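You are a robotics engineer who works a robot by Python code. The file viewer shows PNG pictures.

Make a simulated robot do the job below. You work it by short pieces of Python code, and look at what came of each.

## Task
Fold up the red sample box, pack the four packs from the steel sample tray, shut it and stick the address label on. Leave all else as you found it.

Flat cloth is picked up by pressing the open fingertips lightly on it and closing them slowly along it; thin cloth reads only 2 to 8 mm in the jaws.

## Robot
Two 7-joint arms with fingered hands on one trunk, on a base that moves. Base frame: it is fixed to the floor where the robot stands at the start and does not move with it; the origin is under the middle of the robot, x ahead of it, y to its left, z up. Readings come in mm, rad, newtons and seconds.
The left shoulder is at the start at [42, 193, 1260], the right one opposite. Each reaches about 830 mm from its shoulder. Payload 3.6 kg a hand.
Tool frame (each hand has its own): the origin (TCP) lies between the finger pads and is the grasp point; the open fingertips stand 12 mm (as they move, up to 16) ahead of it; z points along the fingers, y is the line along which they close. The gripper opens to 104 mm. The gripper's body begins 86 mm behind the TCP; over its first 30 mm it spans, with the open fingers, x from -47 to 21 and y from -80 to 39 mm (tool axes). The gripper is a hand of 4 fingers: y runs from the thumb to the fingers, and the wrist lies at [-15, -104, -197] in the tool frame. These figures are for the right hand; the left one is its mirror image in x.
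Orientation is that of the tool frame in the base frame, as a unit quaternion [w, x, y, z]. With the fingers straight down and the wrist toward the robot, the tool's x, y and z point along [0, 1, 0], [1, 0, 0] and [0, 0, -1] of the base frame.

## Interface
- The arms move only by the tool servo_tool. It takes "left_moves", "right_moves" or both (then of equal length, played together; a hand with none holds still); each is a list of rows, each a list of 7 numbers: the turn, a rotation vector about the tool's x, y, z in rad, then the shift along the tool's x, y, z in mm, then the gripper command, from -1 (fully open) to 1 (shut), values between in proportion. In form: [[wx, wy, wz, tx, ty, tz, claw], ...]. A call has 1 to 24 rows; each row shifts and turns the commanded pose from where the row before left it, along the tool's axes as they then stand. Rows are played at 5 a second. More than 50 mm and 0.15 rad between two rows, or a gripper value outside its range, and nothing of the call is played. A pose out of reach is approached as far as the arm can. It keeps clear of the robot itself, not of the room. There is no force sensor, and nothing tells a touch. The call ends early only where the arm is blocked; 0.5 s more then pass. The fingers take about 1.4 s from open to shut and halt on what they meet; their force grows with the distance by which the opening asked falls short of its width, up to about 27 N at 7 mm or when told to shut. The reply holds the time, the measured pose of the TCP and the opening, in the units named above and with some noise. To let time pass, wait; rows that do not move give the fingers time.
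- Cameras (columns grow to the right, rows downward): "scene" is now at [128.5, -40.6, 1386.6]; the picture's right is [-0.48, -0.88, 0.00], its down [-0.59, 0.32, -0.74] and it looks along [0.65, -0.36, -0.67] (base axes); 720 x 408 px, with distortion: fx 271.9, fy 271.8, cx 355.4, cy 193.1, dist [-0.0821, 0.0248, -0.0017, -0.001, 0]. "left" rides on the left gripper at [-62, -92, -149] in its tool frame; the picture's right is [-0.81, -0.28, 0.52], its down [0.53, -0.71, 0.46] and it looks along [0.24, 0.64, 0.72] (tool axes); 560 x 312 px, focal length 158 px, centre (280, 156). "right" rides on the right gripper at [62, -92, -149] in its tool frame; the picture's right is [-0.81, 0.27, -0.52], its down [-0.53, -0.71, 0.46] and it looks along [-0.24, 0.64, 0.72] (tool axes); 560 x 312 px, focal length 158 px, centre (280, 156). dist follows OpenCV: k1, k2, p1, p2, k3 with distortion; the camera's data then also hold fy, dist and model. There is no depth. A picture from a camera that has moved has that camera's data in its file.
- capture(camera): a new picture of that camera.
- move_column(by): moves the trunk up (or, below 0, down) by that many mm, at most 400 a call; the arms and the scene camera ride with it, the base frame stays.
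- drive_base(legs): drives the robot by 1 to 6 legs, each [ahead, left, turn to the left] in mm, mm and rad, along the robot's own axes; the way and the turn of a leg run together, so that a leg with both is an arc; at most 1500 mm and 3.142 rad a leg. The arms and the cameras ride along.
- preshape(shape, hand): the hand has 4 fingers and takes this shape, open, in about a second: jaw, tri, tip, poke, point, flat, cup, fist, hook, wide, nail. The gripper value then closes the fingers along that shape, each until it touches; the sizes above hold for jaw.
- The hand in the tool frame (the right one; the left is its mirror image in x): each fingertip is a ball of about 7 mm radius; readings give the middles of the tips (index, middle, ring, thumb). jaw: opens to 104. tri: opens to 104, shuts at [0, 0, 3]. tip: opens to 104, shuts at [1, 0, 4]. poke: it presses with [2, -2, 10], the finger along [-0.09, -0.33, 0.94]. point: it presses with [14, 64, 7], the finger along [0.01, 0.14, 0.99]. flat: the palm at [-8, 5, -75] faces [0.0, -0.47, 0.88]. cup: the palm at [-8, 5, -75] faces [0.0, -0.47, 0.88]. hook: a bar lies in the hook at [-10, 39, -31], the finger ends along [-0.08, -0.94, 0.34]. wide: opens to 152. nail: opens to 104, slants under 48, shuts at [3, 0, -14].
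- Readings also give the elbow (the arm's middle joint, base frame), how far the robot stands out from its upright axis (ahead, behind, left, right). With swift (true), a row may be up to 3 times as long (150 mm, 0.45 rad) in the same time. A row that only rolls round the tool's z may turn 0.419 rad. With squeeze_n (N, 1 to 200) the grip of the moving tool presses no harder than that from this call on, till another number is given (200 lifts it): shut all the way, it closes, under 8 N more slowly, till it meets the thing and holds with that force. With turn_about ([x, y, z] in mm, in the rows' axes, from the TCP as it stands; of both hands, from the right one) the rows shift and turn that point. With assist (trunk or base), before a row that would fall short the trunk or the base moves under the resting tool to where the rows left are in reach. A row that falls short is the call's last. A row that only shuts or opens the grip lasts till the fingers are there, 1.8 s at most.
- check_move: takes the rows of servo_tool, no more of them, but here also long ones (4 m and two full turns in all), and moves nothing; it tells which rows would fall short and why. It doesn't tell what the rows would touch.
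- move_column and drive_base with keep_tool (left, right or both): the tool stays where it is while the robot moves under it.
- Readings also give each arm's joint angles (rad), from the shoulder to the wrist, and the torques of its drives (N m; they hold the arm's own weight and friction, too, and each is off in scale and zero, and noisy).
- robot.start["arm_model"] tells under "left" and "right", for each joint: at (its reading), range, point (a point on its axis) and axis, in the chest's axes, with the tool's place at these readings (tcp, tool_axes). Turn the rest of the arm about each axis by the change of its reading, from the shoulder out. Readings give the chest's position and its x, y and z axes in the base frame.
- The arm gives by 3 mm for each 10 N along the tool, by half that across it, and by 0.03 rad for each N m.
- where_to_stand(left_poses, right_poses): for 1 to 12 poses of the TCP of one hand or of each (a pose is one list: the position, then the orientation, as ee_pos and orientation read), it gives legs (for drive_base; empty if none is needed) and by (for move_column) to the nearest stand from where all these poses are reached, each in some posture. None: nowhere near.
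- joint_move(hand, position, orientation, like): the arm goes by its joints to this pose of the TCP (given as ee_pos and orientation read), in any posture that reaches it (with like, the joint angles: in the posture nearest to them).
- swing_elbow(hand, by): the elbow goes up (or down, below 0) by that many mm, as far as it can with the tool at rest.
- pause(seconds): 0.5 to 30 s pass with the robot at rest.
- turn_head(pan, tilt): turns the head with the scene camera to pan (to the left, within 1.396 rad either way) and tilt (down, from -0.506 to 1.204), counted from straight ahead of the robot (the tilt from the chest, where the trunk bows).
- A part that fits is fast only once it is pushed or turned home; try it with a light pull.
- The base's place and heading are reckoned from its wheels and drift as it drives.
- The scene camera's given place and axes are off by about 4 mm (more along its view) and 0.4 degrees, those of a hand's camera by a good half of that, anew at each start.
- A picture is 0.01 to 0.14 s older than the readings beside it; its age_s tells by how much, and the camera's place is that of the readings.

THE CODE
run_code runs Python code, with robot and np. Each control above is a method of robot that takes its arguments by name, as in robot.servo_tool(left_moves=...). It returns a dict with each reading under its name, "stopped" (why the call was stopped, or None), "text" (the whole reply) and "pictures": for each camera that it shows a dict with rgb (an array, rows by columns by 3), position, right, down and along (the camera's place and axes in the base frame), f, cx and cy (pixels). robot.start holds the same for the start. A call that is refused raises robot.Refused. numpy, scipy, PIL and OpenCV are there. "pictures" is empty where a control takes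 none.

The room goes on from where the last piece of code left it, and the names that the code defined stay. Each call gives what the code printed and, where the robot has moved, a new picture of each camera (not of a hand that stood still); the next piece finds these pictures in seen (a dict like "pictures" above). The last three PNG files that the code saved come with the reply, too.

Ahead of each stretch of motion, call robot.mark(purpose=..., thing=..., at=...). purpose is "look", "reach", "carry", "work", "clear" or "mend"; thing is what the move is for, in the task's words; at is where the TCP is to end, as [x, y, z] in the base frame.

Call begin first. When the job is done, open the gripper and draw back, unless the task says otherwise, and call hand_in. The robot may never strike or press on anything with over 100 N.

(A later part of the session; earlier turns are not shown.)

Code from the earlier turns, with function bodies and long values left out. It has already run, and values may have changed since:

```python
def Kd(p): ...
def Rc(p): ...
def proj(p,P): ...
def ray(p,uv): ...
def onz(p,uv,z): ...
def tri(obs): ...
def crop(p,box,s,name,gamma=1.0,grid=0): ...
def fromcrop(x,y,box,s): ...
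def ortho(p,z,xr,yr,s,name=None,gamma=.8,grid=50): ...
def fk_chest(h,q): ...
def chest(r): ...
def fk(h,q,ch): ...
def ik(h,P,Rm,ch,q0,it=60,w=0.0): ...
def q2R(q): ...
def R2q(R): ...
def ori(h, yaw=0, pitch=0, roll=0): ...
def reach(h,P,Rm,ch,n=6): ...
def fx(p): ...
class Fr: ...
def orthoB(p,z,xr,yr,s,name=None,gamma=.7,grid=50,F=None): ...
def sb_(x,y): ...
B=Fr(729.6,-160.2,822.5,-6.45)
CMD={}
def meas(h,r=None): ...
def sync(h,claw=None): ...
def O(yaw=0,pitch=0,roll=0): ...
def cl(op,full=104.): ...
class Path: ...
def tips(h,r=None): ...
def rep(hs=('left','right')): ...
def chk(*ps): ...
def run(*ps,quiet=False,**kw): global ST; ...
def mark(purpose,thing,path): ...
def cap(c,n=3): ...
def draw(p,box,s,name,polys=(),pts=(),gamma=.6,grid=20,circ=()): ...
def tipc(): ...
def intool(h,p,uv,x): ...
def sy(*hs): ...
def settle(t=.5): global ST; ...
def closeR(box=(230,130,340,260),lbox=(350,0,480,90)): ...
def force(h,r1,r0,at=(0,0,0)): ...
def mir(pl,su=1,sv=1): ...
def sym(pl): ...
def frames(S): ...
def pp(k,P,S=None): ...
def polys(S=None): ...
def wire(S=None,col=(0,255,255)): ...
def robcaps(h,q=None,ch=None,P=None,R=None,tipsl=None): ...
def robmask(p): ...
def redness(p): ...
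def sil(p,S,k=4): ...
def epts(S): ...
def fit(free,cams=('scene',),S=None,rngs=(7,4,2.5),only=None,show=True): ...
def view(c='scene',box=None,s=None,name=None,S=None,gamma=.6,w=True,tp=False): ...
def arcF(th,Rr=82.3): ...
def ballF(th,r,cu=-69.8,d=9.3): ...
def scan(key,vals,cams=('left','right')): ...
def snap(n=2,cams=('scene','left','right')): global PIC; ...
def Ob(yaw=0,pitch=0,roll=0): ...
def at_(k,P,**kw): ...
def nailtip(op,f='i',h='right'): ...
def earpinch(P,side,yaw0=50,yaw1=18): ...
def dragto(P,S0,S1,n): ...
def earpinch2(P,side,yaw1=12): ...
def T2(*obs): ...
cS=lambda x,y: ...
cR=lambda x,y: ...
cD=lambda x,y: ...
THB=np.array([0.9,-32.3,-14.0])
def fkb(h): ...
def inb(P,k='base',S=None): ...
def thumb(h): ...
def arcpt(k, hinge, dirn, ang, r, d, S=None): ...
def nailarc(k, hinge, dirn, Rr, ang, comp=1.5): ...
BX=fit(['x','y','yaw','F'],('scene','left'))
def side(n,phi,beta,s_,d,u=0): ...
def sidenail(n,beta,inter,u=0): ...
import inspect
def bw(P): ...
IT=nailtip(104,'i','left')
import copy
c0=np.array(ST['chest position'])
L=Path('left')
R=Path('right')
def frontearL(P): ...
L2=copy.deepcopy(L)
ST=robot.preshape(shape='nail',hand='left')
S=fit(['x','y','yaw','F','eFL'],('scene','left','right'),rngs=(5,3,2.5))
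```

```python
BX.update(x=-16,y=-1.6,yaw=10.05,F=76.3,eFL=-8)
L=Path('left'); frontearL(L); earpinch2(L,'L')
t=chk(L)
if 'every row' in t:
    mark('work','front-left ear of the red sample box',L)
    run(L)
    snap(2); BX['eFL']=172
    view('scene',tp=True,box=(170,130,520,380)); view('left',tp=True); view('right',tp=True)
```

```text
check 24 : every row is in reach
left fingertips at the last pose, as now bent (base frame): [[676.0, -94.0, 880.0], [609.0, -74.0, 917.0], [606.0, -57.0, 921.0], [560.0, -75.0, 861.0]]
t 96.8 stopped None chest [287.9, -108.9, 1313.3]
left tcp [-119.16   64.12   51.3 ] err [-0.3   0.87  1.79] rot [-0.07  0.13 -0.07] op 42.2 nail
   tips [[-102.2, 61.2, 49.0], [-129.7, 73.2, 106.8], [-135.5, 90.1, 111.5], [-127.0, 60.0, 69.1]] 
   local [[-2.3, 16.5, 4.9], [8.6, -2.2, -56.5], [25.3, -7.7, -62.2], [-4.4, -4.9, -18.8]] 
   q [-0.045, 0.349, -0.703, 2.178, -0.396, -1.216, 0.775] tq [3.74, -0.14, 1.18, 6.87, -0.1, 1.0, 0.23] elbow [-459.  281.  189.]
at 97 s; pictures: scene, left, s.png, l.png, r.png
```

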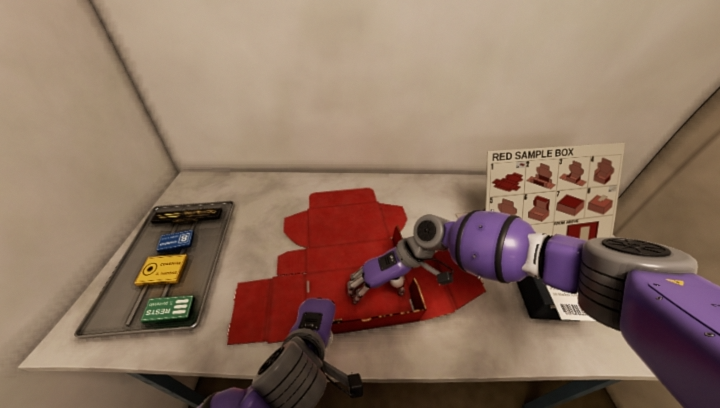

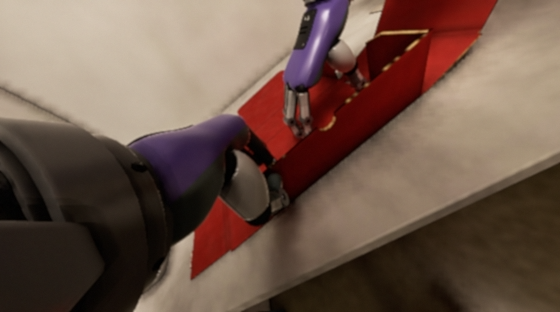

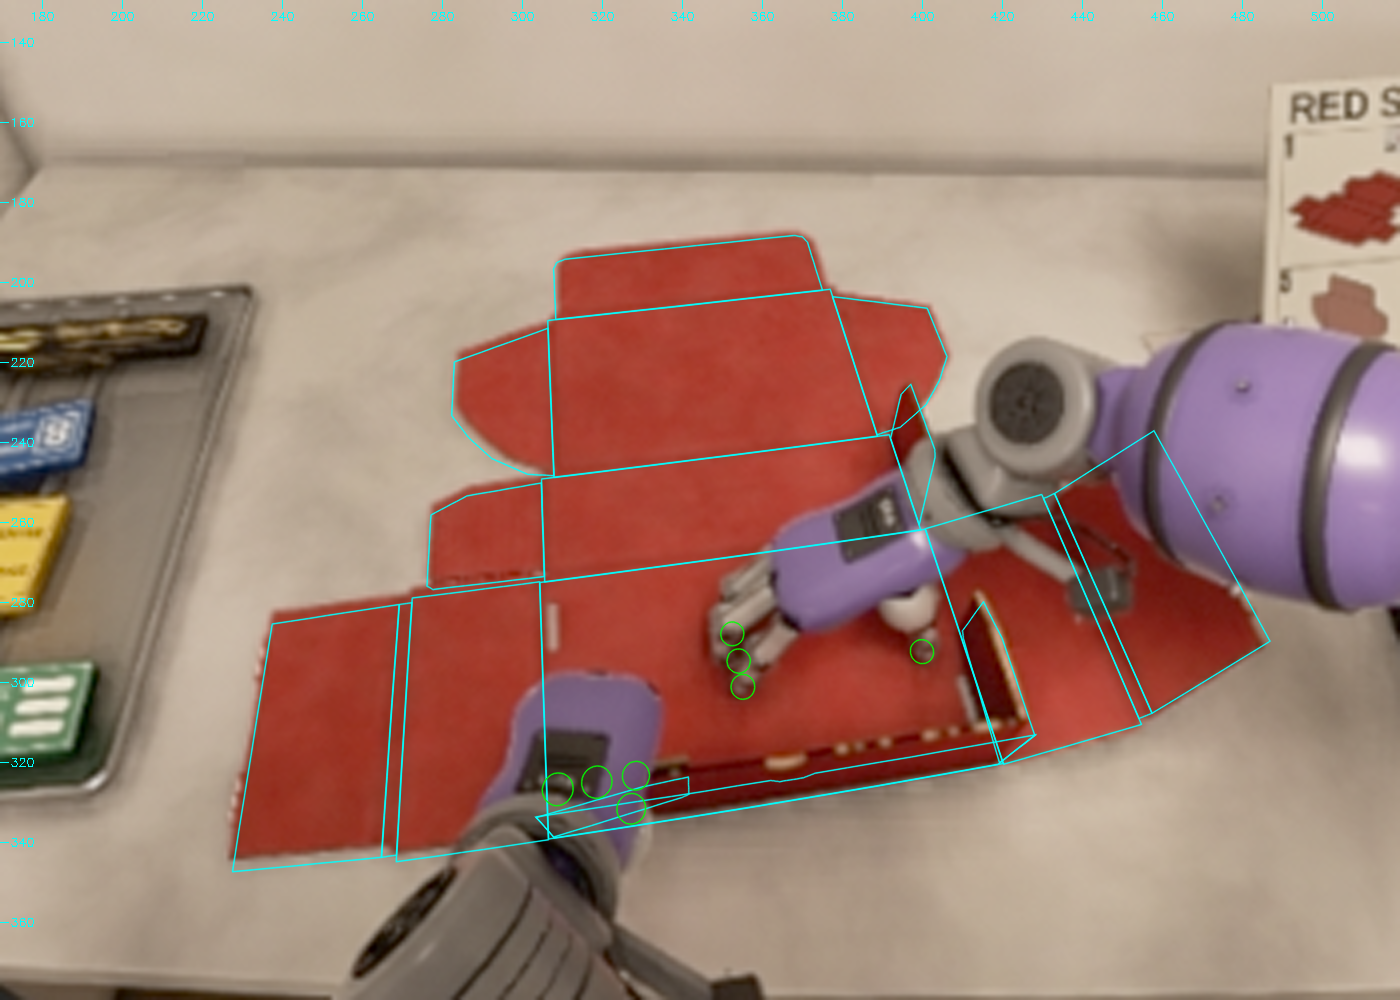

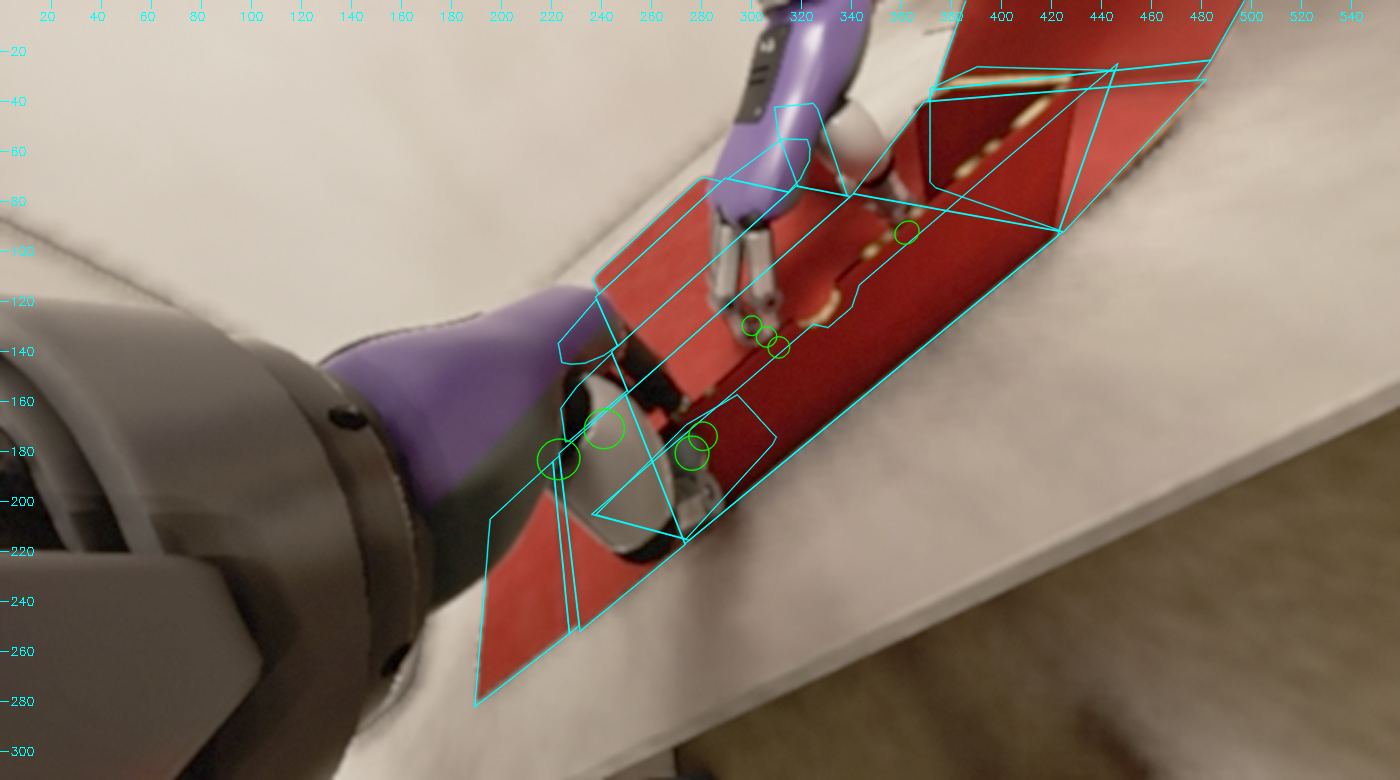

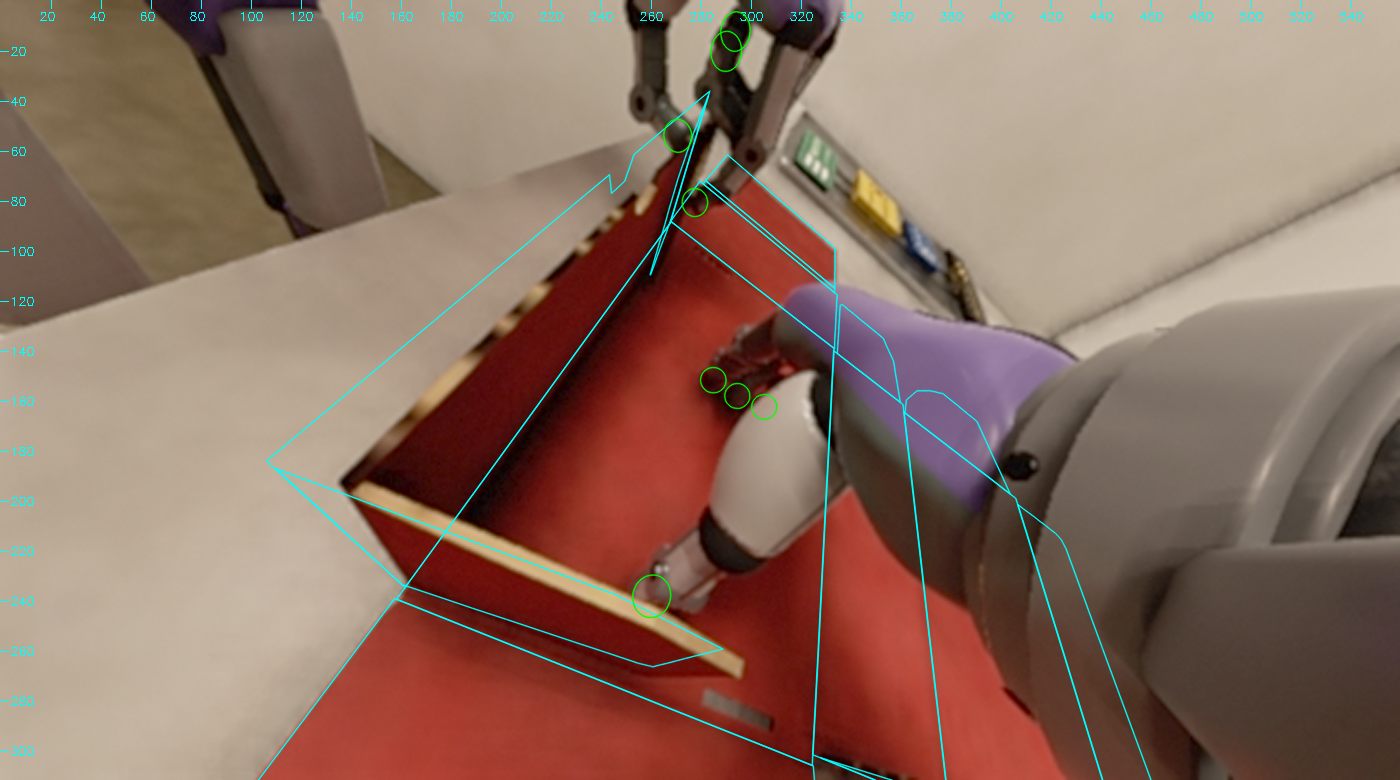

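```python
fn=sidenail.__code__.co_filename; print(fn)
src=inspect.getsourcefile(sidenail); 
lines,_=inspect.findsource(sidenail); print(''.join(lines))
lines,_=inspect.findsource(nailarc); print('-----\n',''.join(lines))
BX.update(F=86)
S=fit(['x','y','yaw','F'],('scene','left','right'),rngs=(7,4,2.5))
S['eFL']=170
view('right',S=S,box=(220,10,340,130),s=8,tp=True)
```

```text
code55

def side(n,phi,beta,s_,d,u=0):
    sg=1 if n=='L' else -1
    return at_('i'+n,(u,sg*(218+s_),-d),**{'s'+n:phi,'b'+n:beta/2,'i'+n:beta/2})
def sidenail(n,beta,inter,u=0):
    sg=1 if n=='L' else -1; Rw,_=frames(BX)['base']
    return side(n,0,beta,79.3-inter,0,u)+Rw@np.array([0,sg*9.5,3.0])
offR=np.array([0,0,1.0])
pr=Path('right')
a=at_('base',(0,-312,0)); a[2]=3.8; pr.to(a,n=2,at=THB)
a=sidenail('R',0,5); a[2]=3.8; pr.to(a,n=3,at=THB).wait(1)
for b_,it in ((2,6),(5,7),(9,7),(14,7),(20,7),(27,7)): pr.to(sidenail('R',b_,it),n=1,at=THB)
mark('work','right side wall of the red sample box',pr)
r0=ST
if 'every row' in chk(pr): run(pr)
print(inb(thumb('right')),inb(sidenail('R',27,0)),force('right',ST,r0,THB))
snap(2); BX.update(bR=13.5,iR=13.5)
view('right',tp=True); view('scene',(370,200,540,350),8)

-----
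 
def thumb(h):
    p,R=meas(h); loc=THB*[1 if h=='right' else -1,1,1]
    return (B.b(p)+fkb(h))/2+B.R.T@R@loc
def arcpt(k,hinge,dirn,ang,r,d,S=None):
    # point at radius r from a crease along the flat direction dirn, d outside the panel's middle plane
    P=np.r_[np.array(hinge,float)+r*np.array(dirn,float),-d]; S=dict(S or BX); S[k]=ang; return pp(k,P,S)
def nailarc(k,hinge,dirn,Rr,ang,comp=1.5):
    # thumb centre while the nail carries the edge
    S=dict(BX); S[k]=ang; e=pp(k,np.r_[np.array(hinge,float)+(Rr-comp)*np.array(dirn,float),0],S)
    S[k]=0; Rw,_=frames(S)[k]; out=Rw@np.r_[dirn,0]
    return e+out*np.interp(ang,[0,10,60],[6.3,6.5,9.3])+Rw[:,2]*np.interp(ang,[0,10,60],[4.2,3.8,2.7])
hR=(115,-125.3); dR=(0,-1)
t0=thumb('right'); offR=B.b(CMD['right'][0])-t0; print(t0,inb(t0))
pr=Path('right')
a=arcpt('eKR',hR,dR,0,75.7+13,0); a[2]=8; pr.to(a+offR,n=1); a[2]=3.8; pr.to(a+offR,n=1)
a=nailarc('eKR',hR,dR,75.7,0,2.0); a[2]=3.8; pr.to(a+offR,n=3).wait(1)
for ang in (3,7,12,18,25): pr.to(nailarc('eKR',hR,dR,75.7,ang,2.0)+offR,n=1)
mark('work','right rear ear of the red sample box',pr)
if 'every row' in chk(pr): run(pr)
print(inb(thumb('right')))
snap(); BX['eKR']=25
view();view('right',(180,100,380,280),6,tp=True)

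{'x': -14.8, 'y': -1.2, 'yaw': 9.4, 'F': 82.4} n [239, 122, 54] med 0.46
at 97 s; pictures: r.png
```

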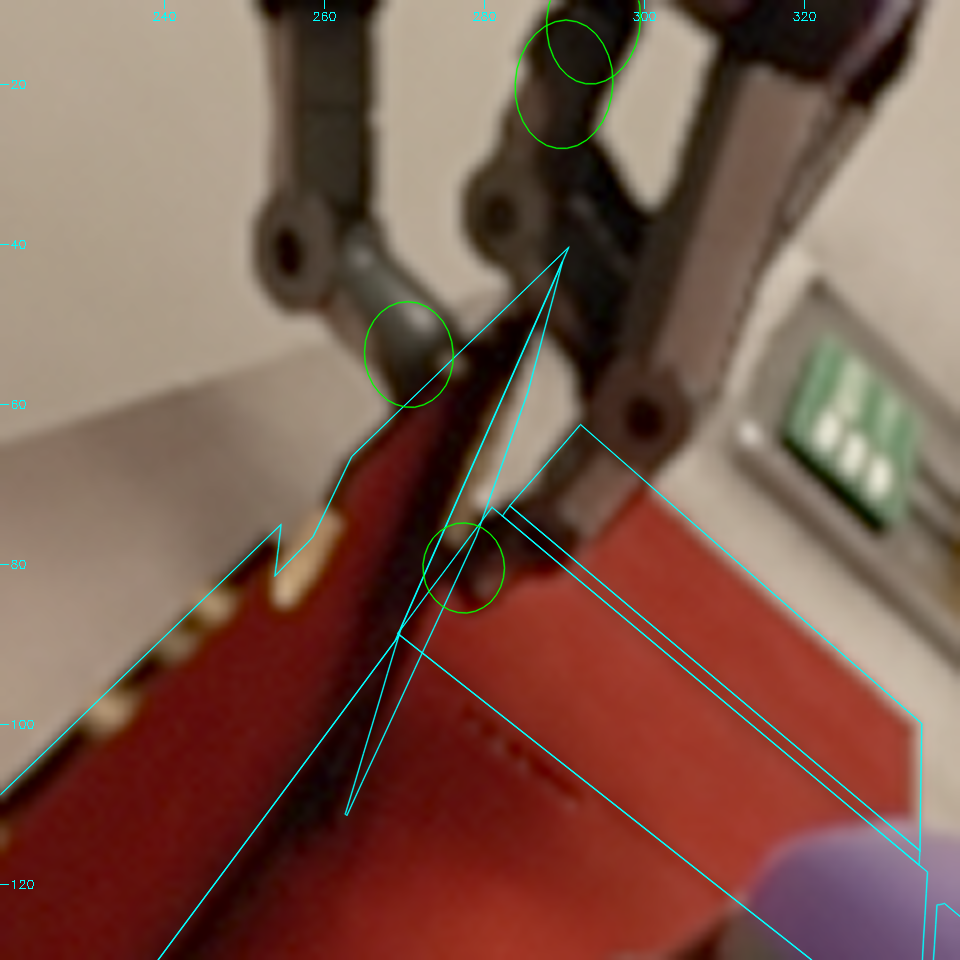

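```python
BX.update(x=-14.8,y=-1.2,yaw=9.4,F=77,eFL=90)
TL=THB*[-1,1,1]
L=Path('left')
L.by((0,0,4),c=cl(49),n=2).by((2,0,22),n=1).by((6,4,26),n=1)
n0=len(L.k)
L.to(bw((10,175,105)),Ob(-32,8),at=TL,n=4).to(bw((100,214,50)),Ob(-52,8),at=TL,n=3).to(bw((115,217,17)),Ob(-55,8),at=TL,n=2)
L.smooth(2,n0-1)
for kk in L.k: print(inb(kk[0]).round(),inb(kk[0]+kk[1]@TL).round())
t=chk(L)
if 'every row' in t:
    mark('reach','rear-left ear of the red sample box',L)
    run(L)
    snap(2)
    S=fit(['x','y','yaw','F','eFL'],('scene','left','right'),rngs=(7,4,2.5))
    view('scene',S=S,tp=True,box=(170,130,520,380)); view('left',S=S,tp=True); view('right',S=S,tp=True)
```

```text
[-92.  81.  50.] [-126.   86.   59.]
[-92.  81.  52.] [-126.   86.   61.]
[-90.  80.  74.] [-124.   86.   83.]
[-74.  89.  90.] [-108.   95.   99.]
[-51. 103.  97.] [-84. 112. 106.]
[-22. 120.  98.] [-54. 132. 107.]
[  9. 138.  96.] [-22. 153. 105.]
[ 38. 154.  89.] [  9. 172.  99.]
[ 67. 167.  76.] [ 40. 188.  86.]
[ 93. 177.  59.] [ 69. 201.  68.]
[114. 184.  41.] [ 92. 211.  51.]
[127. 188.  24.] [106. 215.  34.]
[135. 190.   8.] [115. 217.  17.]
check 13 : every row is in reach
left fingertips at the last pose, as now bent (base frame): [[850.0, 22.0, 831.0], [841.0, 49.0, 889.0], [851.0, 63.0, 895.0], [834.0, 39.0, 851.0]]
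t 101.0 stopped None chest [288.1, -109.1, 1313.3]
left tcp [ 87.55 205.64  10.9 ] err [-0.05 -2.42  1.97] rot [ 0.06 -0.13  0.09] op 48.9 nail
   tips [[106.8, 184.4, 28.1], [86.3, 219.2, 56.2], [94.7, 233.4, 64.6], [63.5, 229.1, 19.3]] 
   local [[-1.1, 30.8, -13.0], [8.7, -4.1, -46.3], [24.7, -7.1, -55.2], [-0.7, -32.1, -13.0]] 
   q [0.688, 0.59, -0.691, 1.131, 1.382, -0.749, -0.869] tq [15.19, 6.48, 3.89, 5.29, 0.66, 0.5, 0.08] elbow [-265.  358.  270.]
{'x': -13.8, 'y': -1.2, 'yaw': 9.5, 'F': 74.5, 'eFL': 99.0} n [261, 81, 75] med 0.5
at 101 s; pictures: scene, left, s.png, l.png, r.png
```

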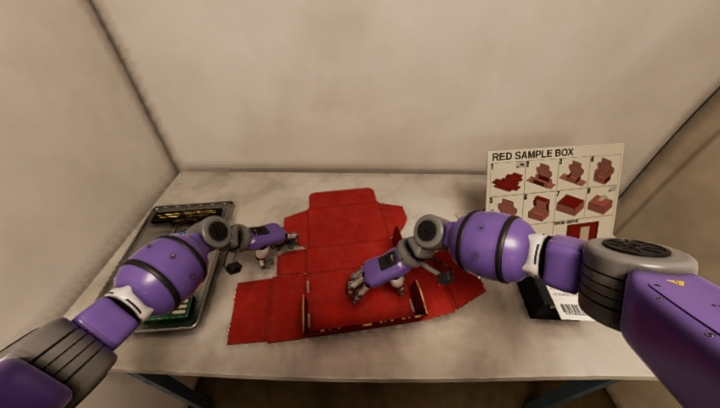

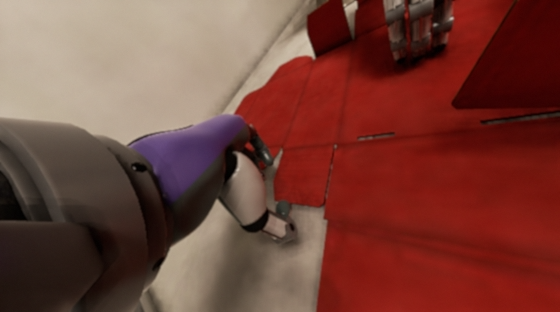

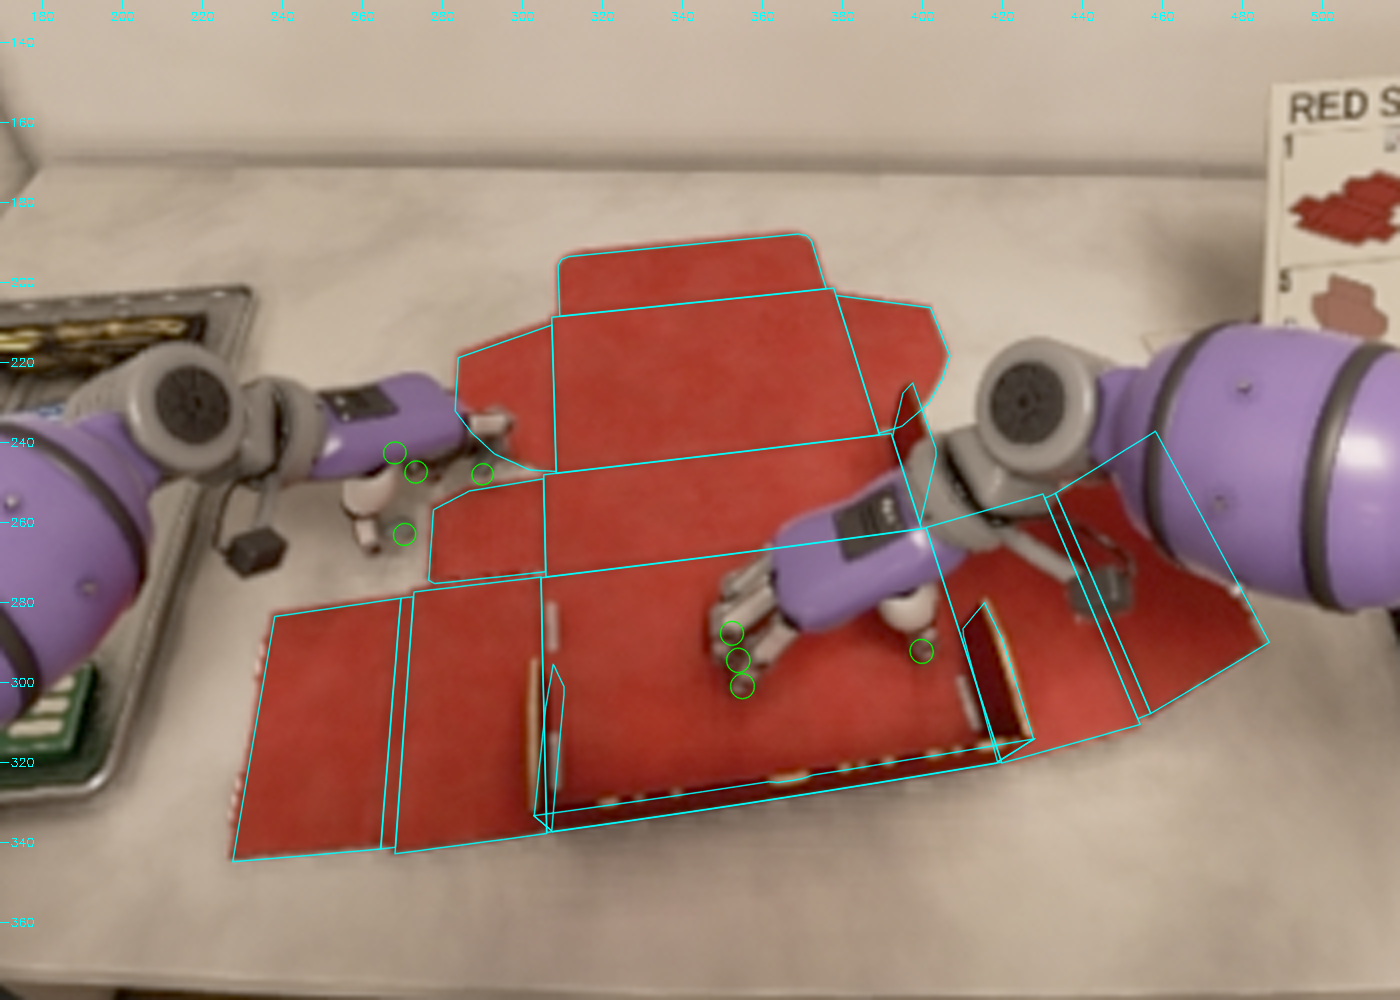

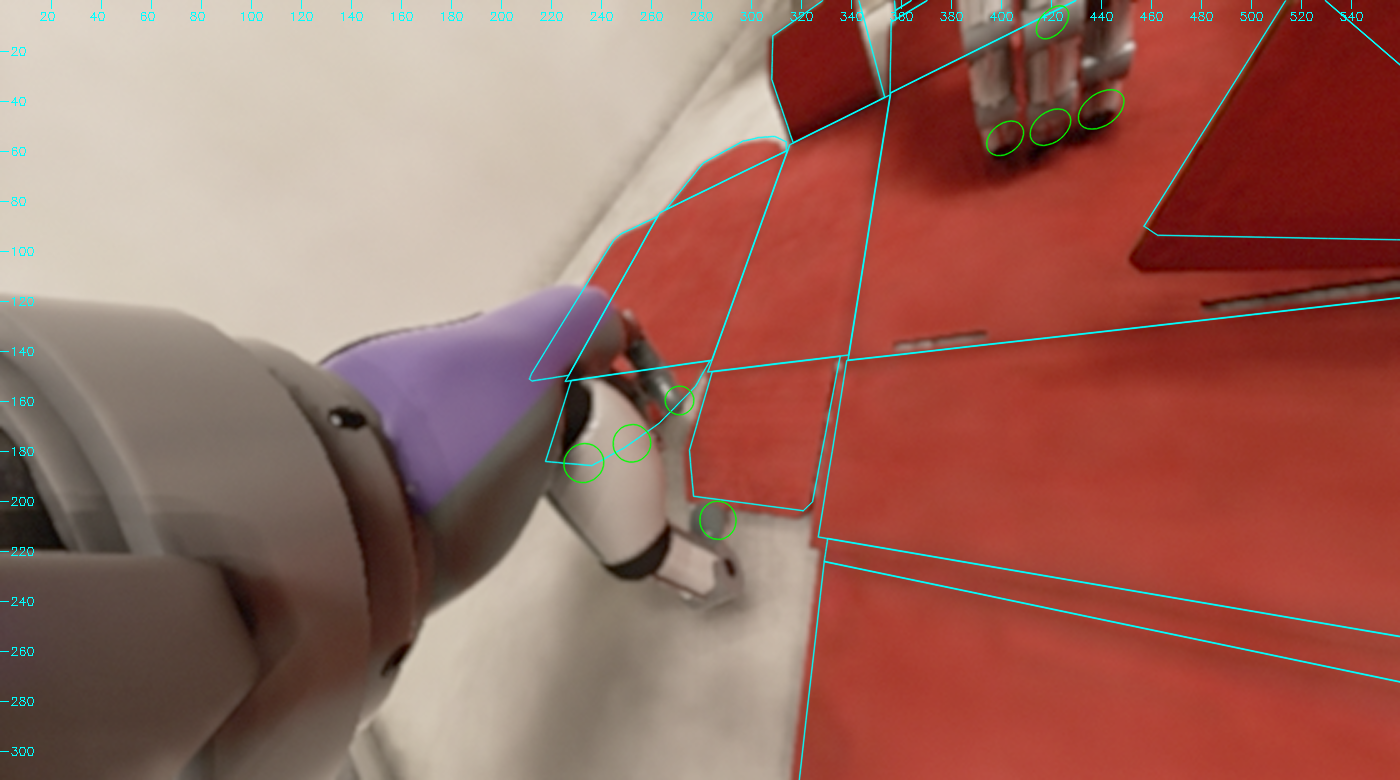

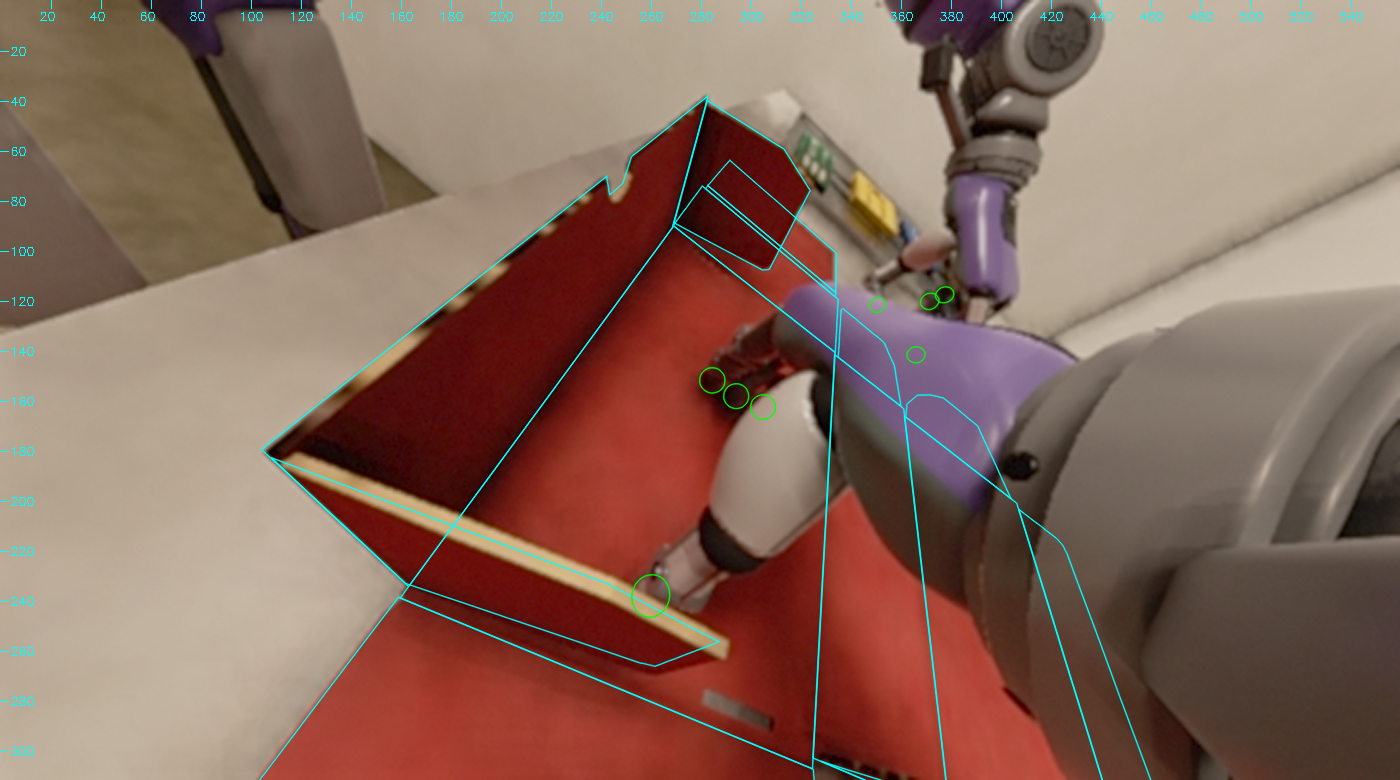

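```python
BX.update(x=-14.3,y=-1.2,yaw=9.45,F=75.5,eFL=92)
res=[];ps=[]
for i in range(5):
    r=robot.capture(camera='left'); p=fx(r['pictures']['left']) if False else None
    if 'left_ee_pos' in r: ps.append(B.b(r['left_ee_pos']))
    snap(1,('left',))
    e=onz(PIC['left'],(310,205.0),822.5+2.0) if False else None
    S=fit(['x','y'],('left',),rngs=(5,3,2),only=['eKL','sL','iL','bL'],show=False)
    res.append([S['x'],S['y'],*B.b(PIC['left']['position'])])
print(np.array(res).round(1)); print(np.array(ps).round(1), B.b(CMD['left'][0]))
print(B.b(CMD['left'][0]+CMD['left'][1]@np.array([-62,-92,-149.])))
view('left',S=S,box=(250,130,370,260),s=8,tp=True)
```

```text
[[-12.1   2.9 -33.7 244.6 146.3]
 [-12.    2.9 -33.7 244.6 146.3]
 [-12.1   2.9 -33.7 244.6 146.3]
 [-12.1   2.9 -33.7 244.6 146.3]
 [-12.    2.9 -33.7 244.6 146.3]]
[] [ 87.6  208.05   8.93]
[-34.95 244.58 143.68]
at 101 s; pictures: l.png
```

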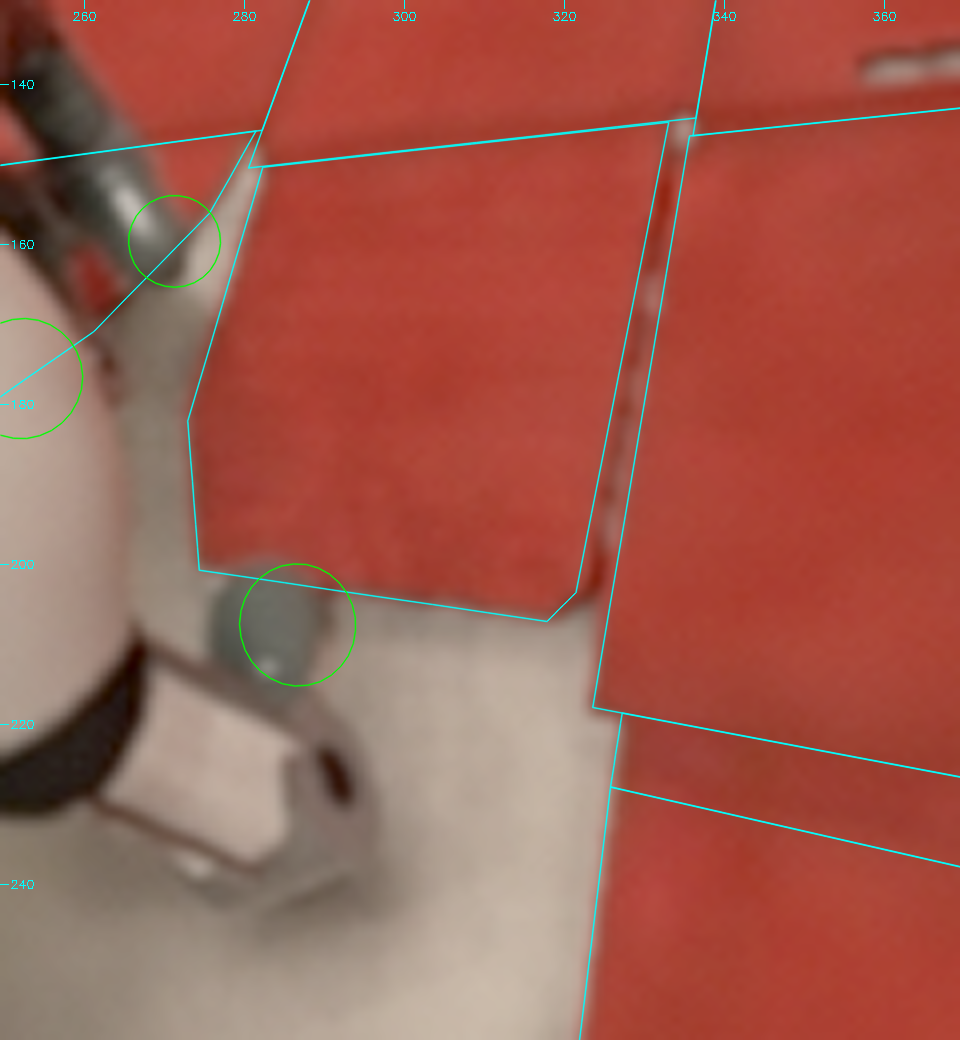

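```python
BX.update(x=-14.3,y=0.3,yaw=9.45)
def earnail(beta,inter,u=115):
    Rw,_=frames(BX)['base']
    return at_('eKL',(u,201-inter,0),eKL=beta)+Rw@np.array([0,9.5,3.0])
L=Path('left')
a=bw((115,216,0)); a[2]=8; L.to(a,n=1,at=TL); a=bw((115,215,0)); a[2]=3.8; L.to(a,n=1,at=TL)
a=earnail(0,5); a[2]=3.8; L.to(a,n=3,at=TL).wait(1)
for b_,it in ((2,6),(5,7),(9,7),(14,7),(20,7),(27,7)): L.to(earnail(b_,it),n=1,at=TL)
r0=ST
if 'every row' in chk(L):
    mark('work','rear-left ear of the red sample box',L)
    run(L)
    print(inb(thumb('left')),inb(earnail(27,0)),force('left',ST,r0,TL))
    snap(2); BX['eKL']=27
    S=fit(['x','y','yaw'],('scene',),rngs=(4,2.5))
    view('left',tp=True,box=(180,80,420,280),s=5); view('scene',(220,190,360,310),8,tp=True)
```

```text
check 12 : every row is in reach
left fingertips at the last pose, as now bent (base frame): [[858.0, -6.0, 866.0], [842.0, 31.0, 894.0], [852.0, 44.0, 902.0], [820.0, 43.0, 858.0]]
t 103.9 stopped None chest [288.1, -109.3, 1313.3]
left tcp [ 91.32 188.35  26.3 ] err [-0.02 -0.57  0.18] rot [ 0.06 -0.14 -0.02] op 49.0 nail
   tips [[110.6, 167.1, 43.5], [90.1, 201.9, 71.6], [98.5, 216.1, 80.0], [66.0, 211.6, 35.8]] 
   local [[-1.1, 30.8, -13.0], [8.7, -4.1, -46.3], [24.7, -7.1, -55.2], [-1.8, -32.6, -14.2]] 
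   q [0.7, 0.586, -0.705, 1.196, 1.311, -0.759, -0.763] tq [14.56, 7.6, 4.21, 4.92, 0.61, 0.52, 0.09] elbow [-267.  349.  272.]
[114.68 195.71  34.55] [115.   202.25  37.37] (array([ 0.32, -1.06, -0.16]), array([-0.57,  0.43,  0.2 , -0.07,  0.09,  0.07,  0.05]))
{'x': -14.6, 'y': 1.2, 'yaw': 8.9} n [241] med 0.33
at 104 s; pictures: scene, left, l.png, s.png
```

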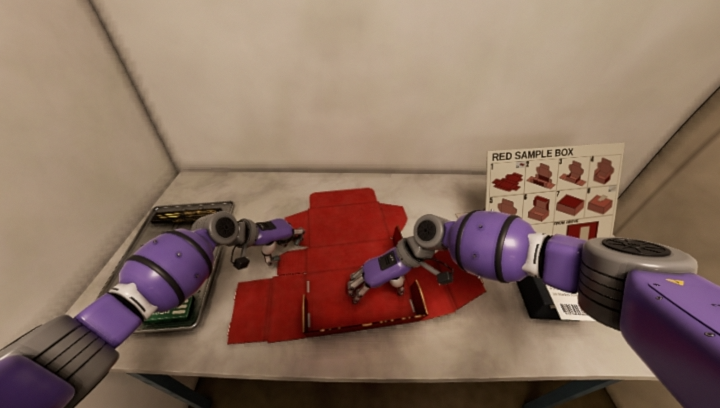

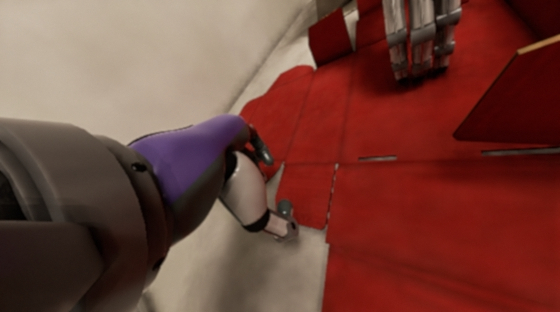

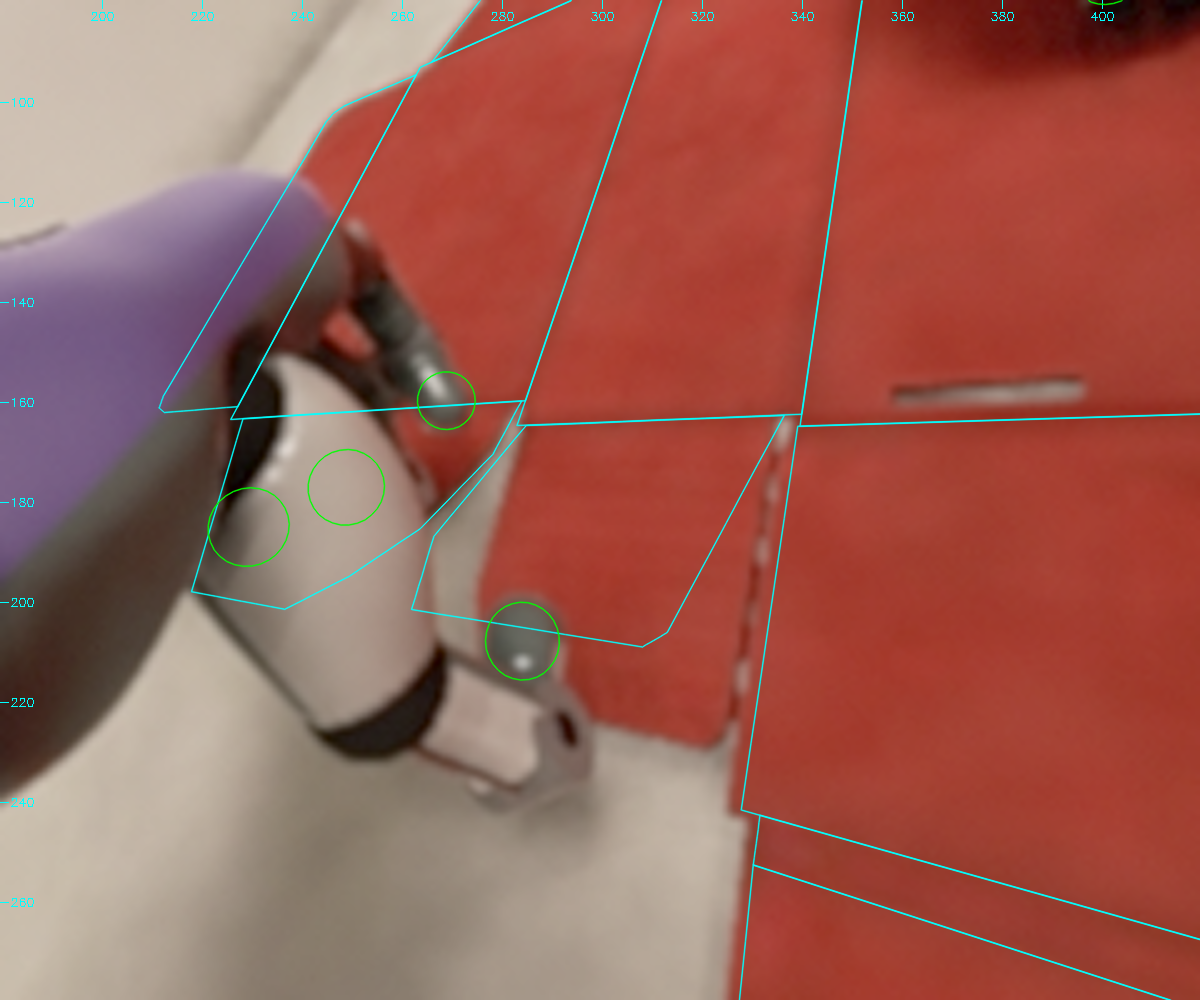

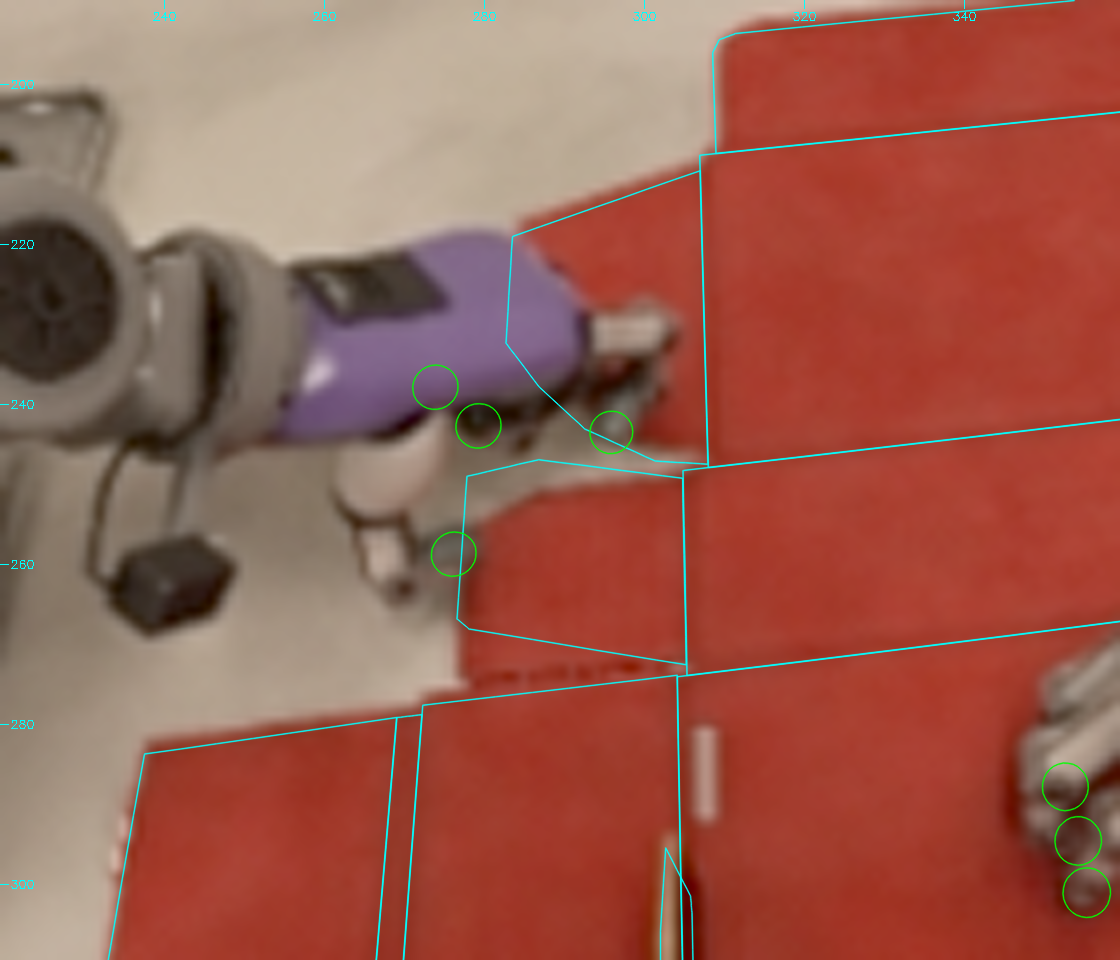

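```python
BX['eKL']=0
snap(3)
S=fit(['x','y','yaw'],('scene',),rngs=(4,2.5)); Sl=fit(['x','y'],('left',),S=S,rngs=(4,2.5),only=['eKL','sL','iL','bL'])
print(pp('base',(105,201,0),S),pp('base',(105,201,0),Sl))
BX.update(x=S['x'],y=S['y'],yaw=S['yaw'])
L=Path('left'); R=Path('right'); R.by((0,0,-4),n=2)
L.to(bw((107,213,20)),n=1,at=TL)
a=bw((105,216,0)); a[2]=8; L.to(a,n=1,at=TL); a=bw((105,215,0)); a[2]=3.3; L.to(a,n=1,at=TL)
a=earnail(0,5,105); a[2]=3.3; L.to(a,n=3,at=TL).wait(1)
r0=ST
if 'every row' in chk(L,R):
    mark('mend','rear-left ear of the red sample box',L)
    run(L,R)
    print(inb(thumb('left')),inb(a),force('left',ST,r0,TL))
    snap(2)
    S=fit(['x','y','yaw'],('scene',),rngs=(4,2.5))
    view('left',tp=True,box=(240,150,360,260),s=9); view('scene',(240,220,330,300),12,tp=True)
```

```text
{'x': -14.6, 'y': 1.1, 'yaw': 8.9} n [249] med 0.35
{'x': -14.5, 'y': 1.9} n [14] med 0.04
[ 58.19 215.92   1.3 ] [ 58.21 216.7    1.3 ]
check 7 : every row is in reach
left fingertips at the last pose, as now bent (base frame): [[850.0, 2.0, 833.0], [834.0, 40.0, 862.0], [844.0, 53.0, 869.0], [811.0, 51.0, 825.0]]
right fingertips at the last pose, as now bent (base frame): [[698.0, -151.0, 819.0], [715.0, -150.0, 819.0], [731.0, -148.0, 823.0], [711.0, -261.0, 819.0]]
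t 105.7 stopped None chest [287.1, -110.6, 1313.7]
left tcp [ 82.   198.67  -4.  ] err [0.12 1.92 2.07] rot [ 0.31 -0.13  0.21] op 49.0 nail
   tips [[101.3, 177.4, 13.1], [80.7, 212.0, 41.3], [89.1, 226.2, 49.8], [57.4, 223.2, 5.4]] 
   local [[-1.1, 30.8, -13.0], [8.7, -4.1, -46.3], [24.7, -7.1, -55.2], [-0.2, -33.1, -14.1]] 
   q [0.665, 0.562, -0.689, 1.11, 1.36, -0.724, -0.88] tq [11.78, 3.27, 2.34, 4.17, 0.57, 0.31, 0.2] elbow [-271.  345.  264.]
right tcp [-15.96 -45.78  10.9 ] err [ 0.34  1.86 12.9 ] rot [ 0.78 -0.38  0.04] op 90.0 jaw
   tips [[-30.9, 7.0, 8.8], [-13.7, 9.5, 8.4], [1.4, 14.1, 12.6], [-5.9, -101.4, 8.5]] 
   local [[5.6, 54.5, 3.7], [-11.8, 54.0, 4.2], [-27.5, 56.0, 0.2], [-0.2, -56.6, 0.7]] 
   q [1.154, 0.527, -1.618, 1.234, 1.946, -0.819, -1.367] tq [4.54, 3.81, -0.69, -1.81, -1.85, 0.65, -0.32] elbow [-174. -319.  336.]
[104.95 207.3    4.1 ] [105.  205.5   2. ] (array([-2.24,  4.97,  8.66]), array([ 0.39, -0.83,  0.5 , -0.24, -0.2 , -0.07,  0.05]))
{'x': -13.7, 'y': 0.6, 'yaw': 8.9} n [244] med 0.29
at 106 s; pictures: scene, left, l.png, s.png
```

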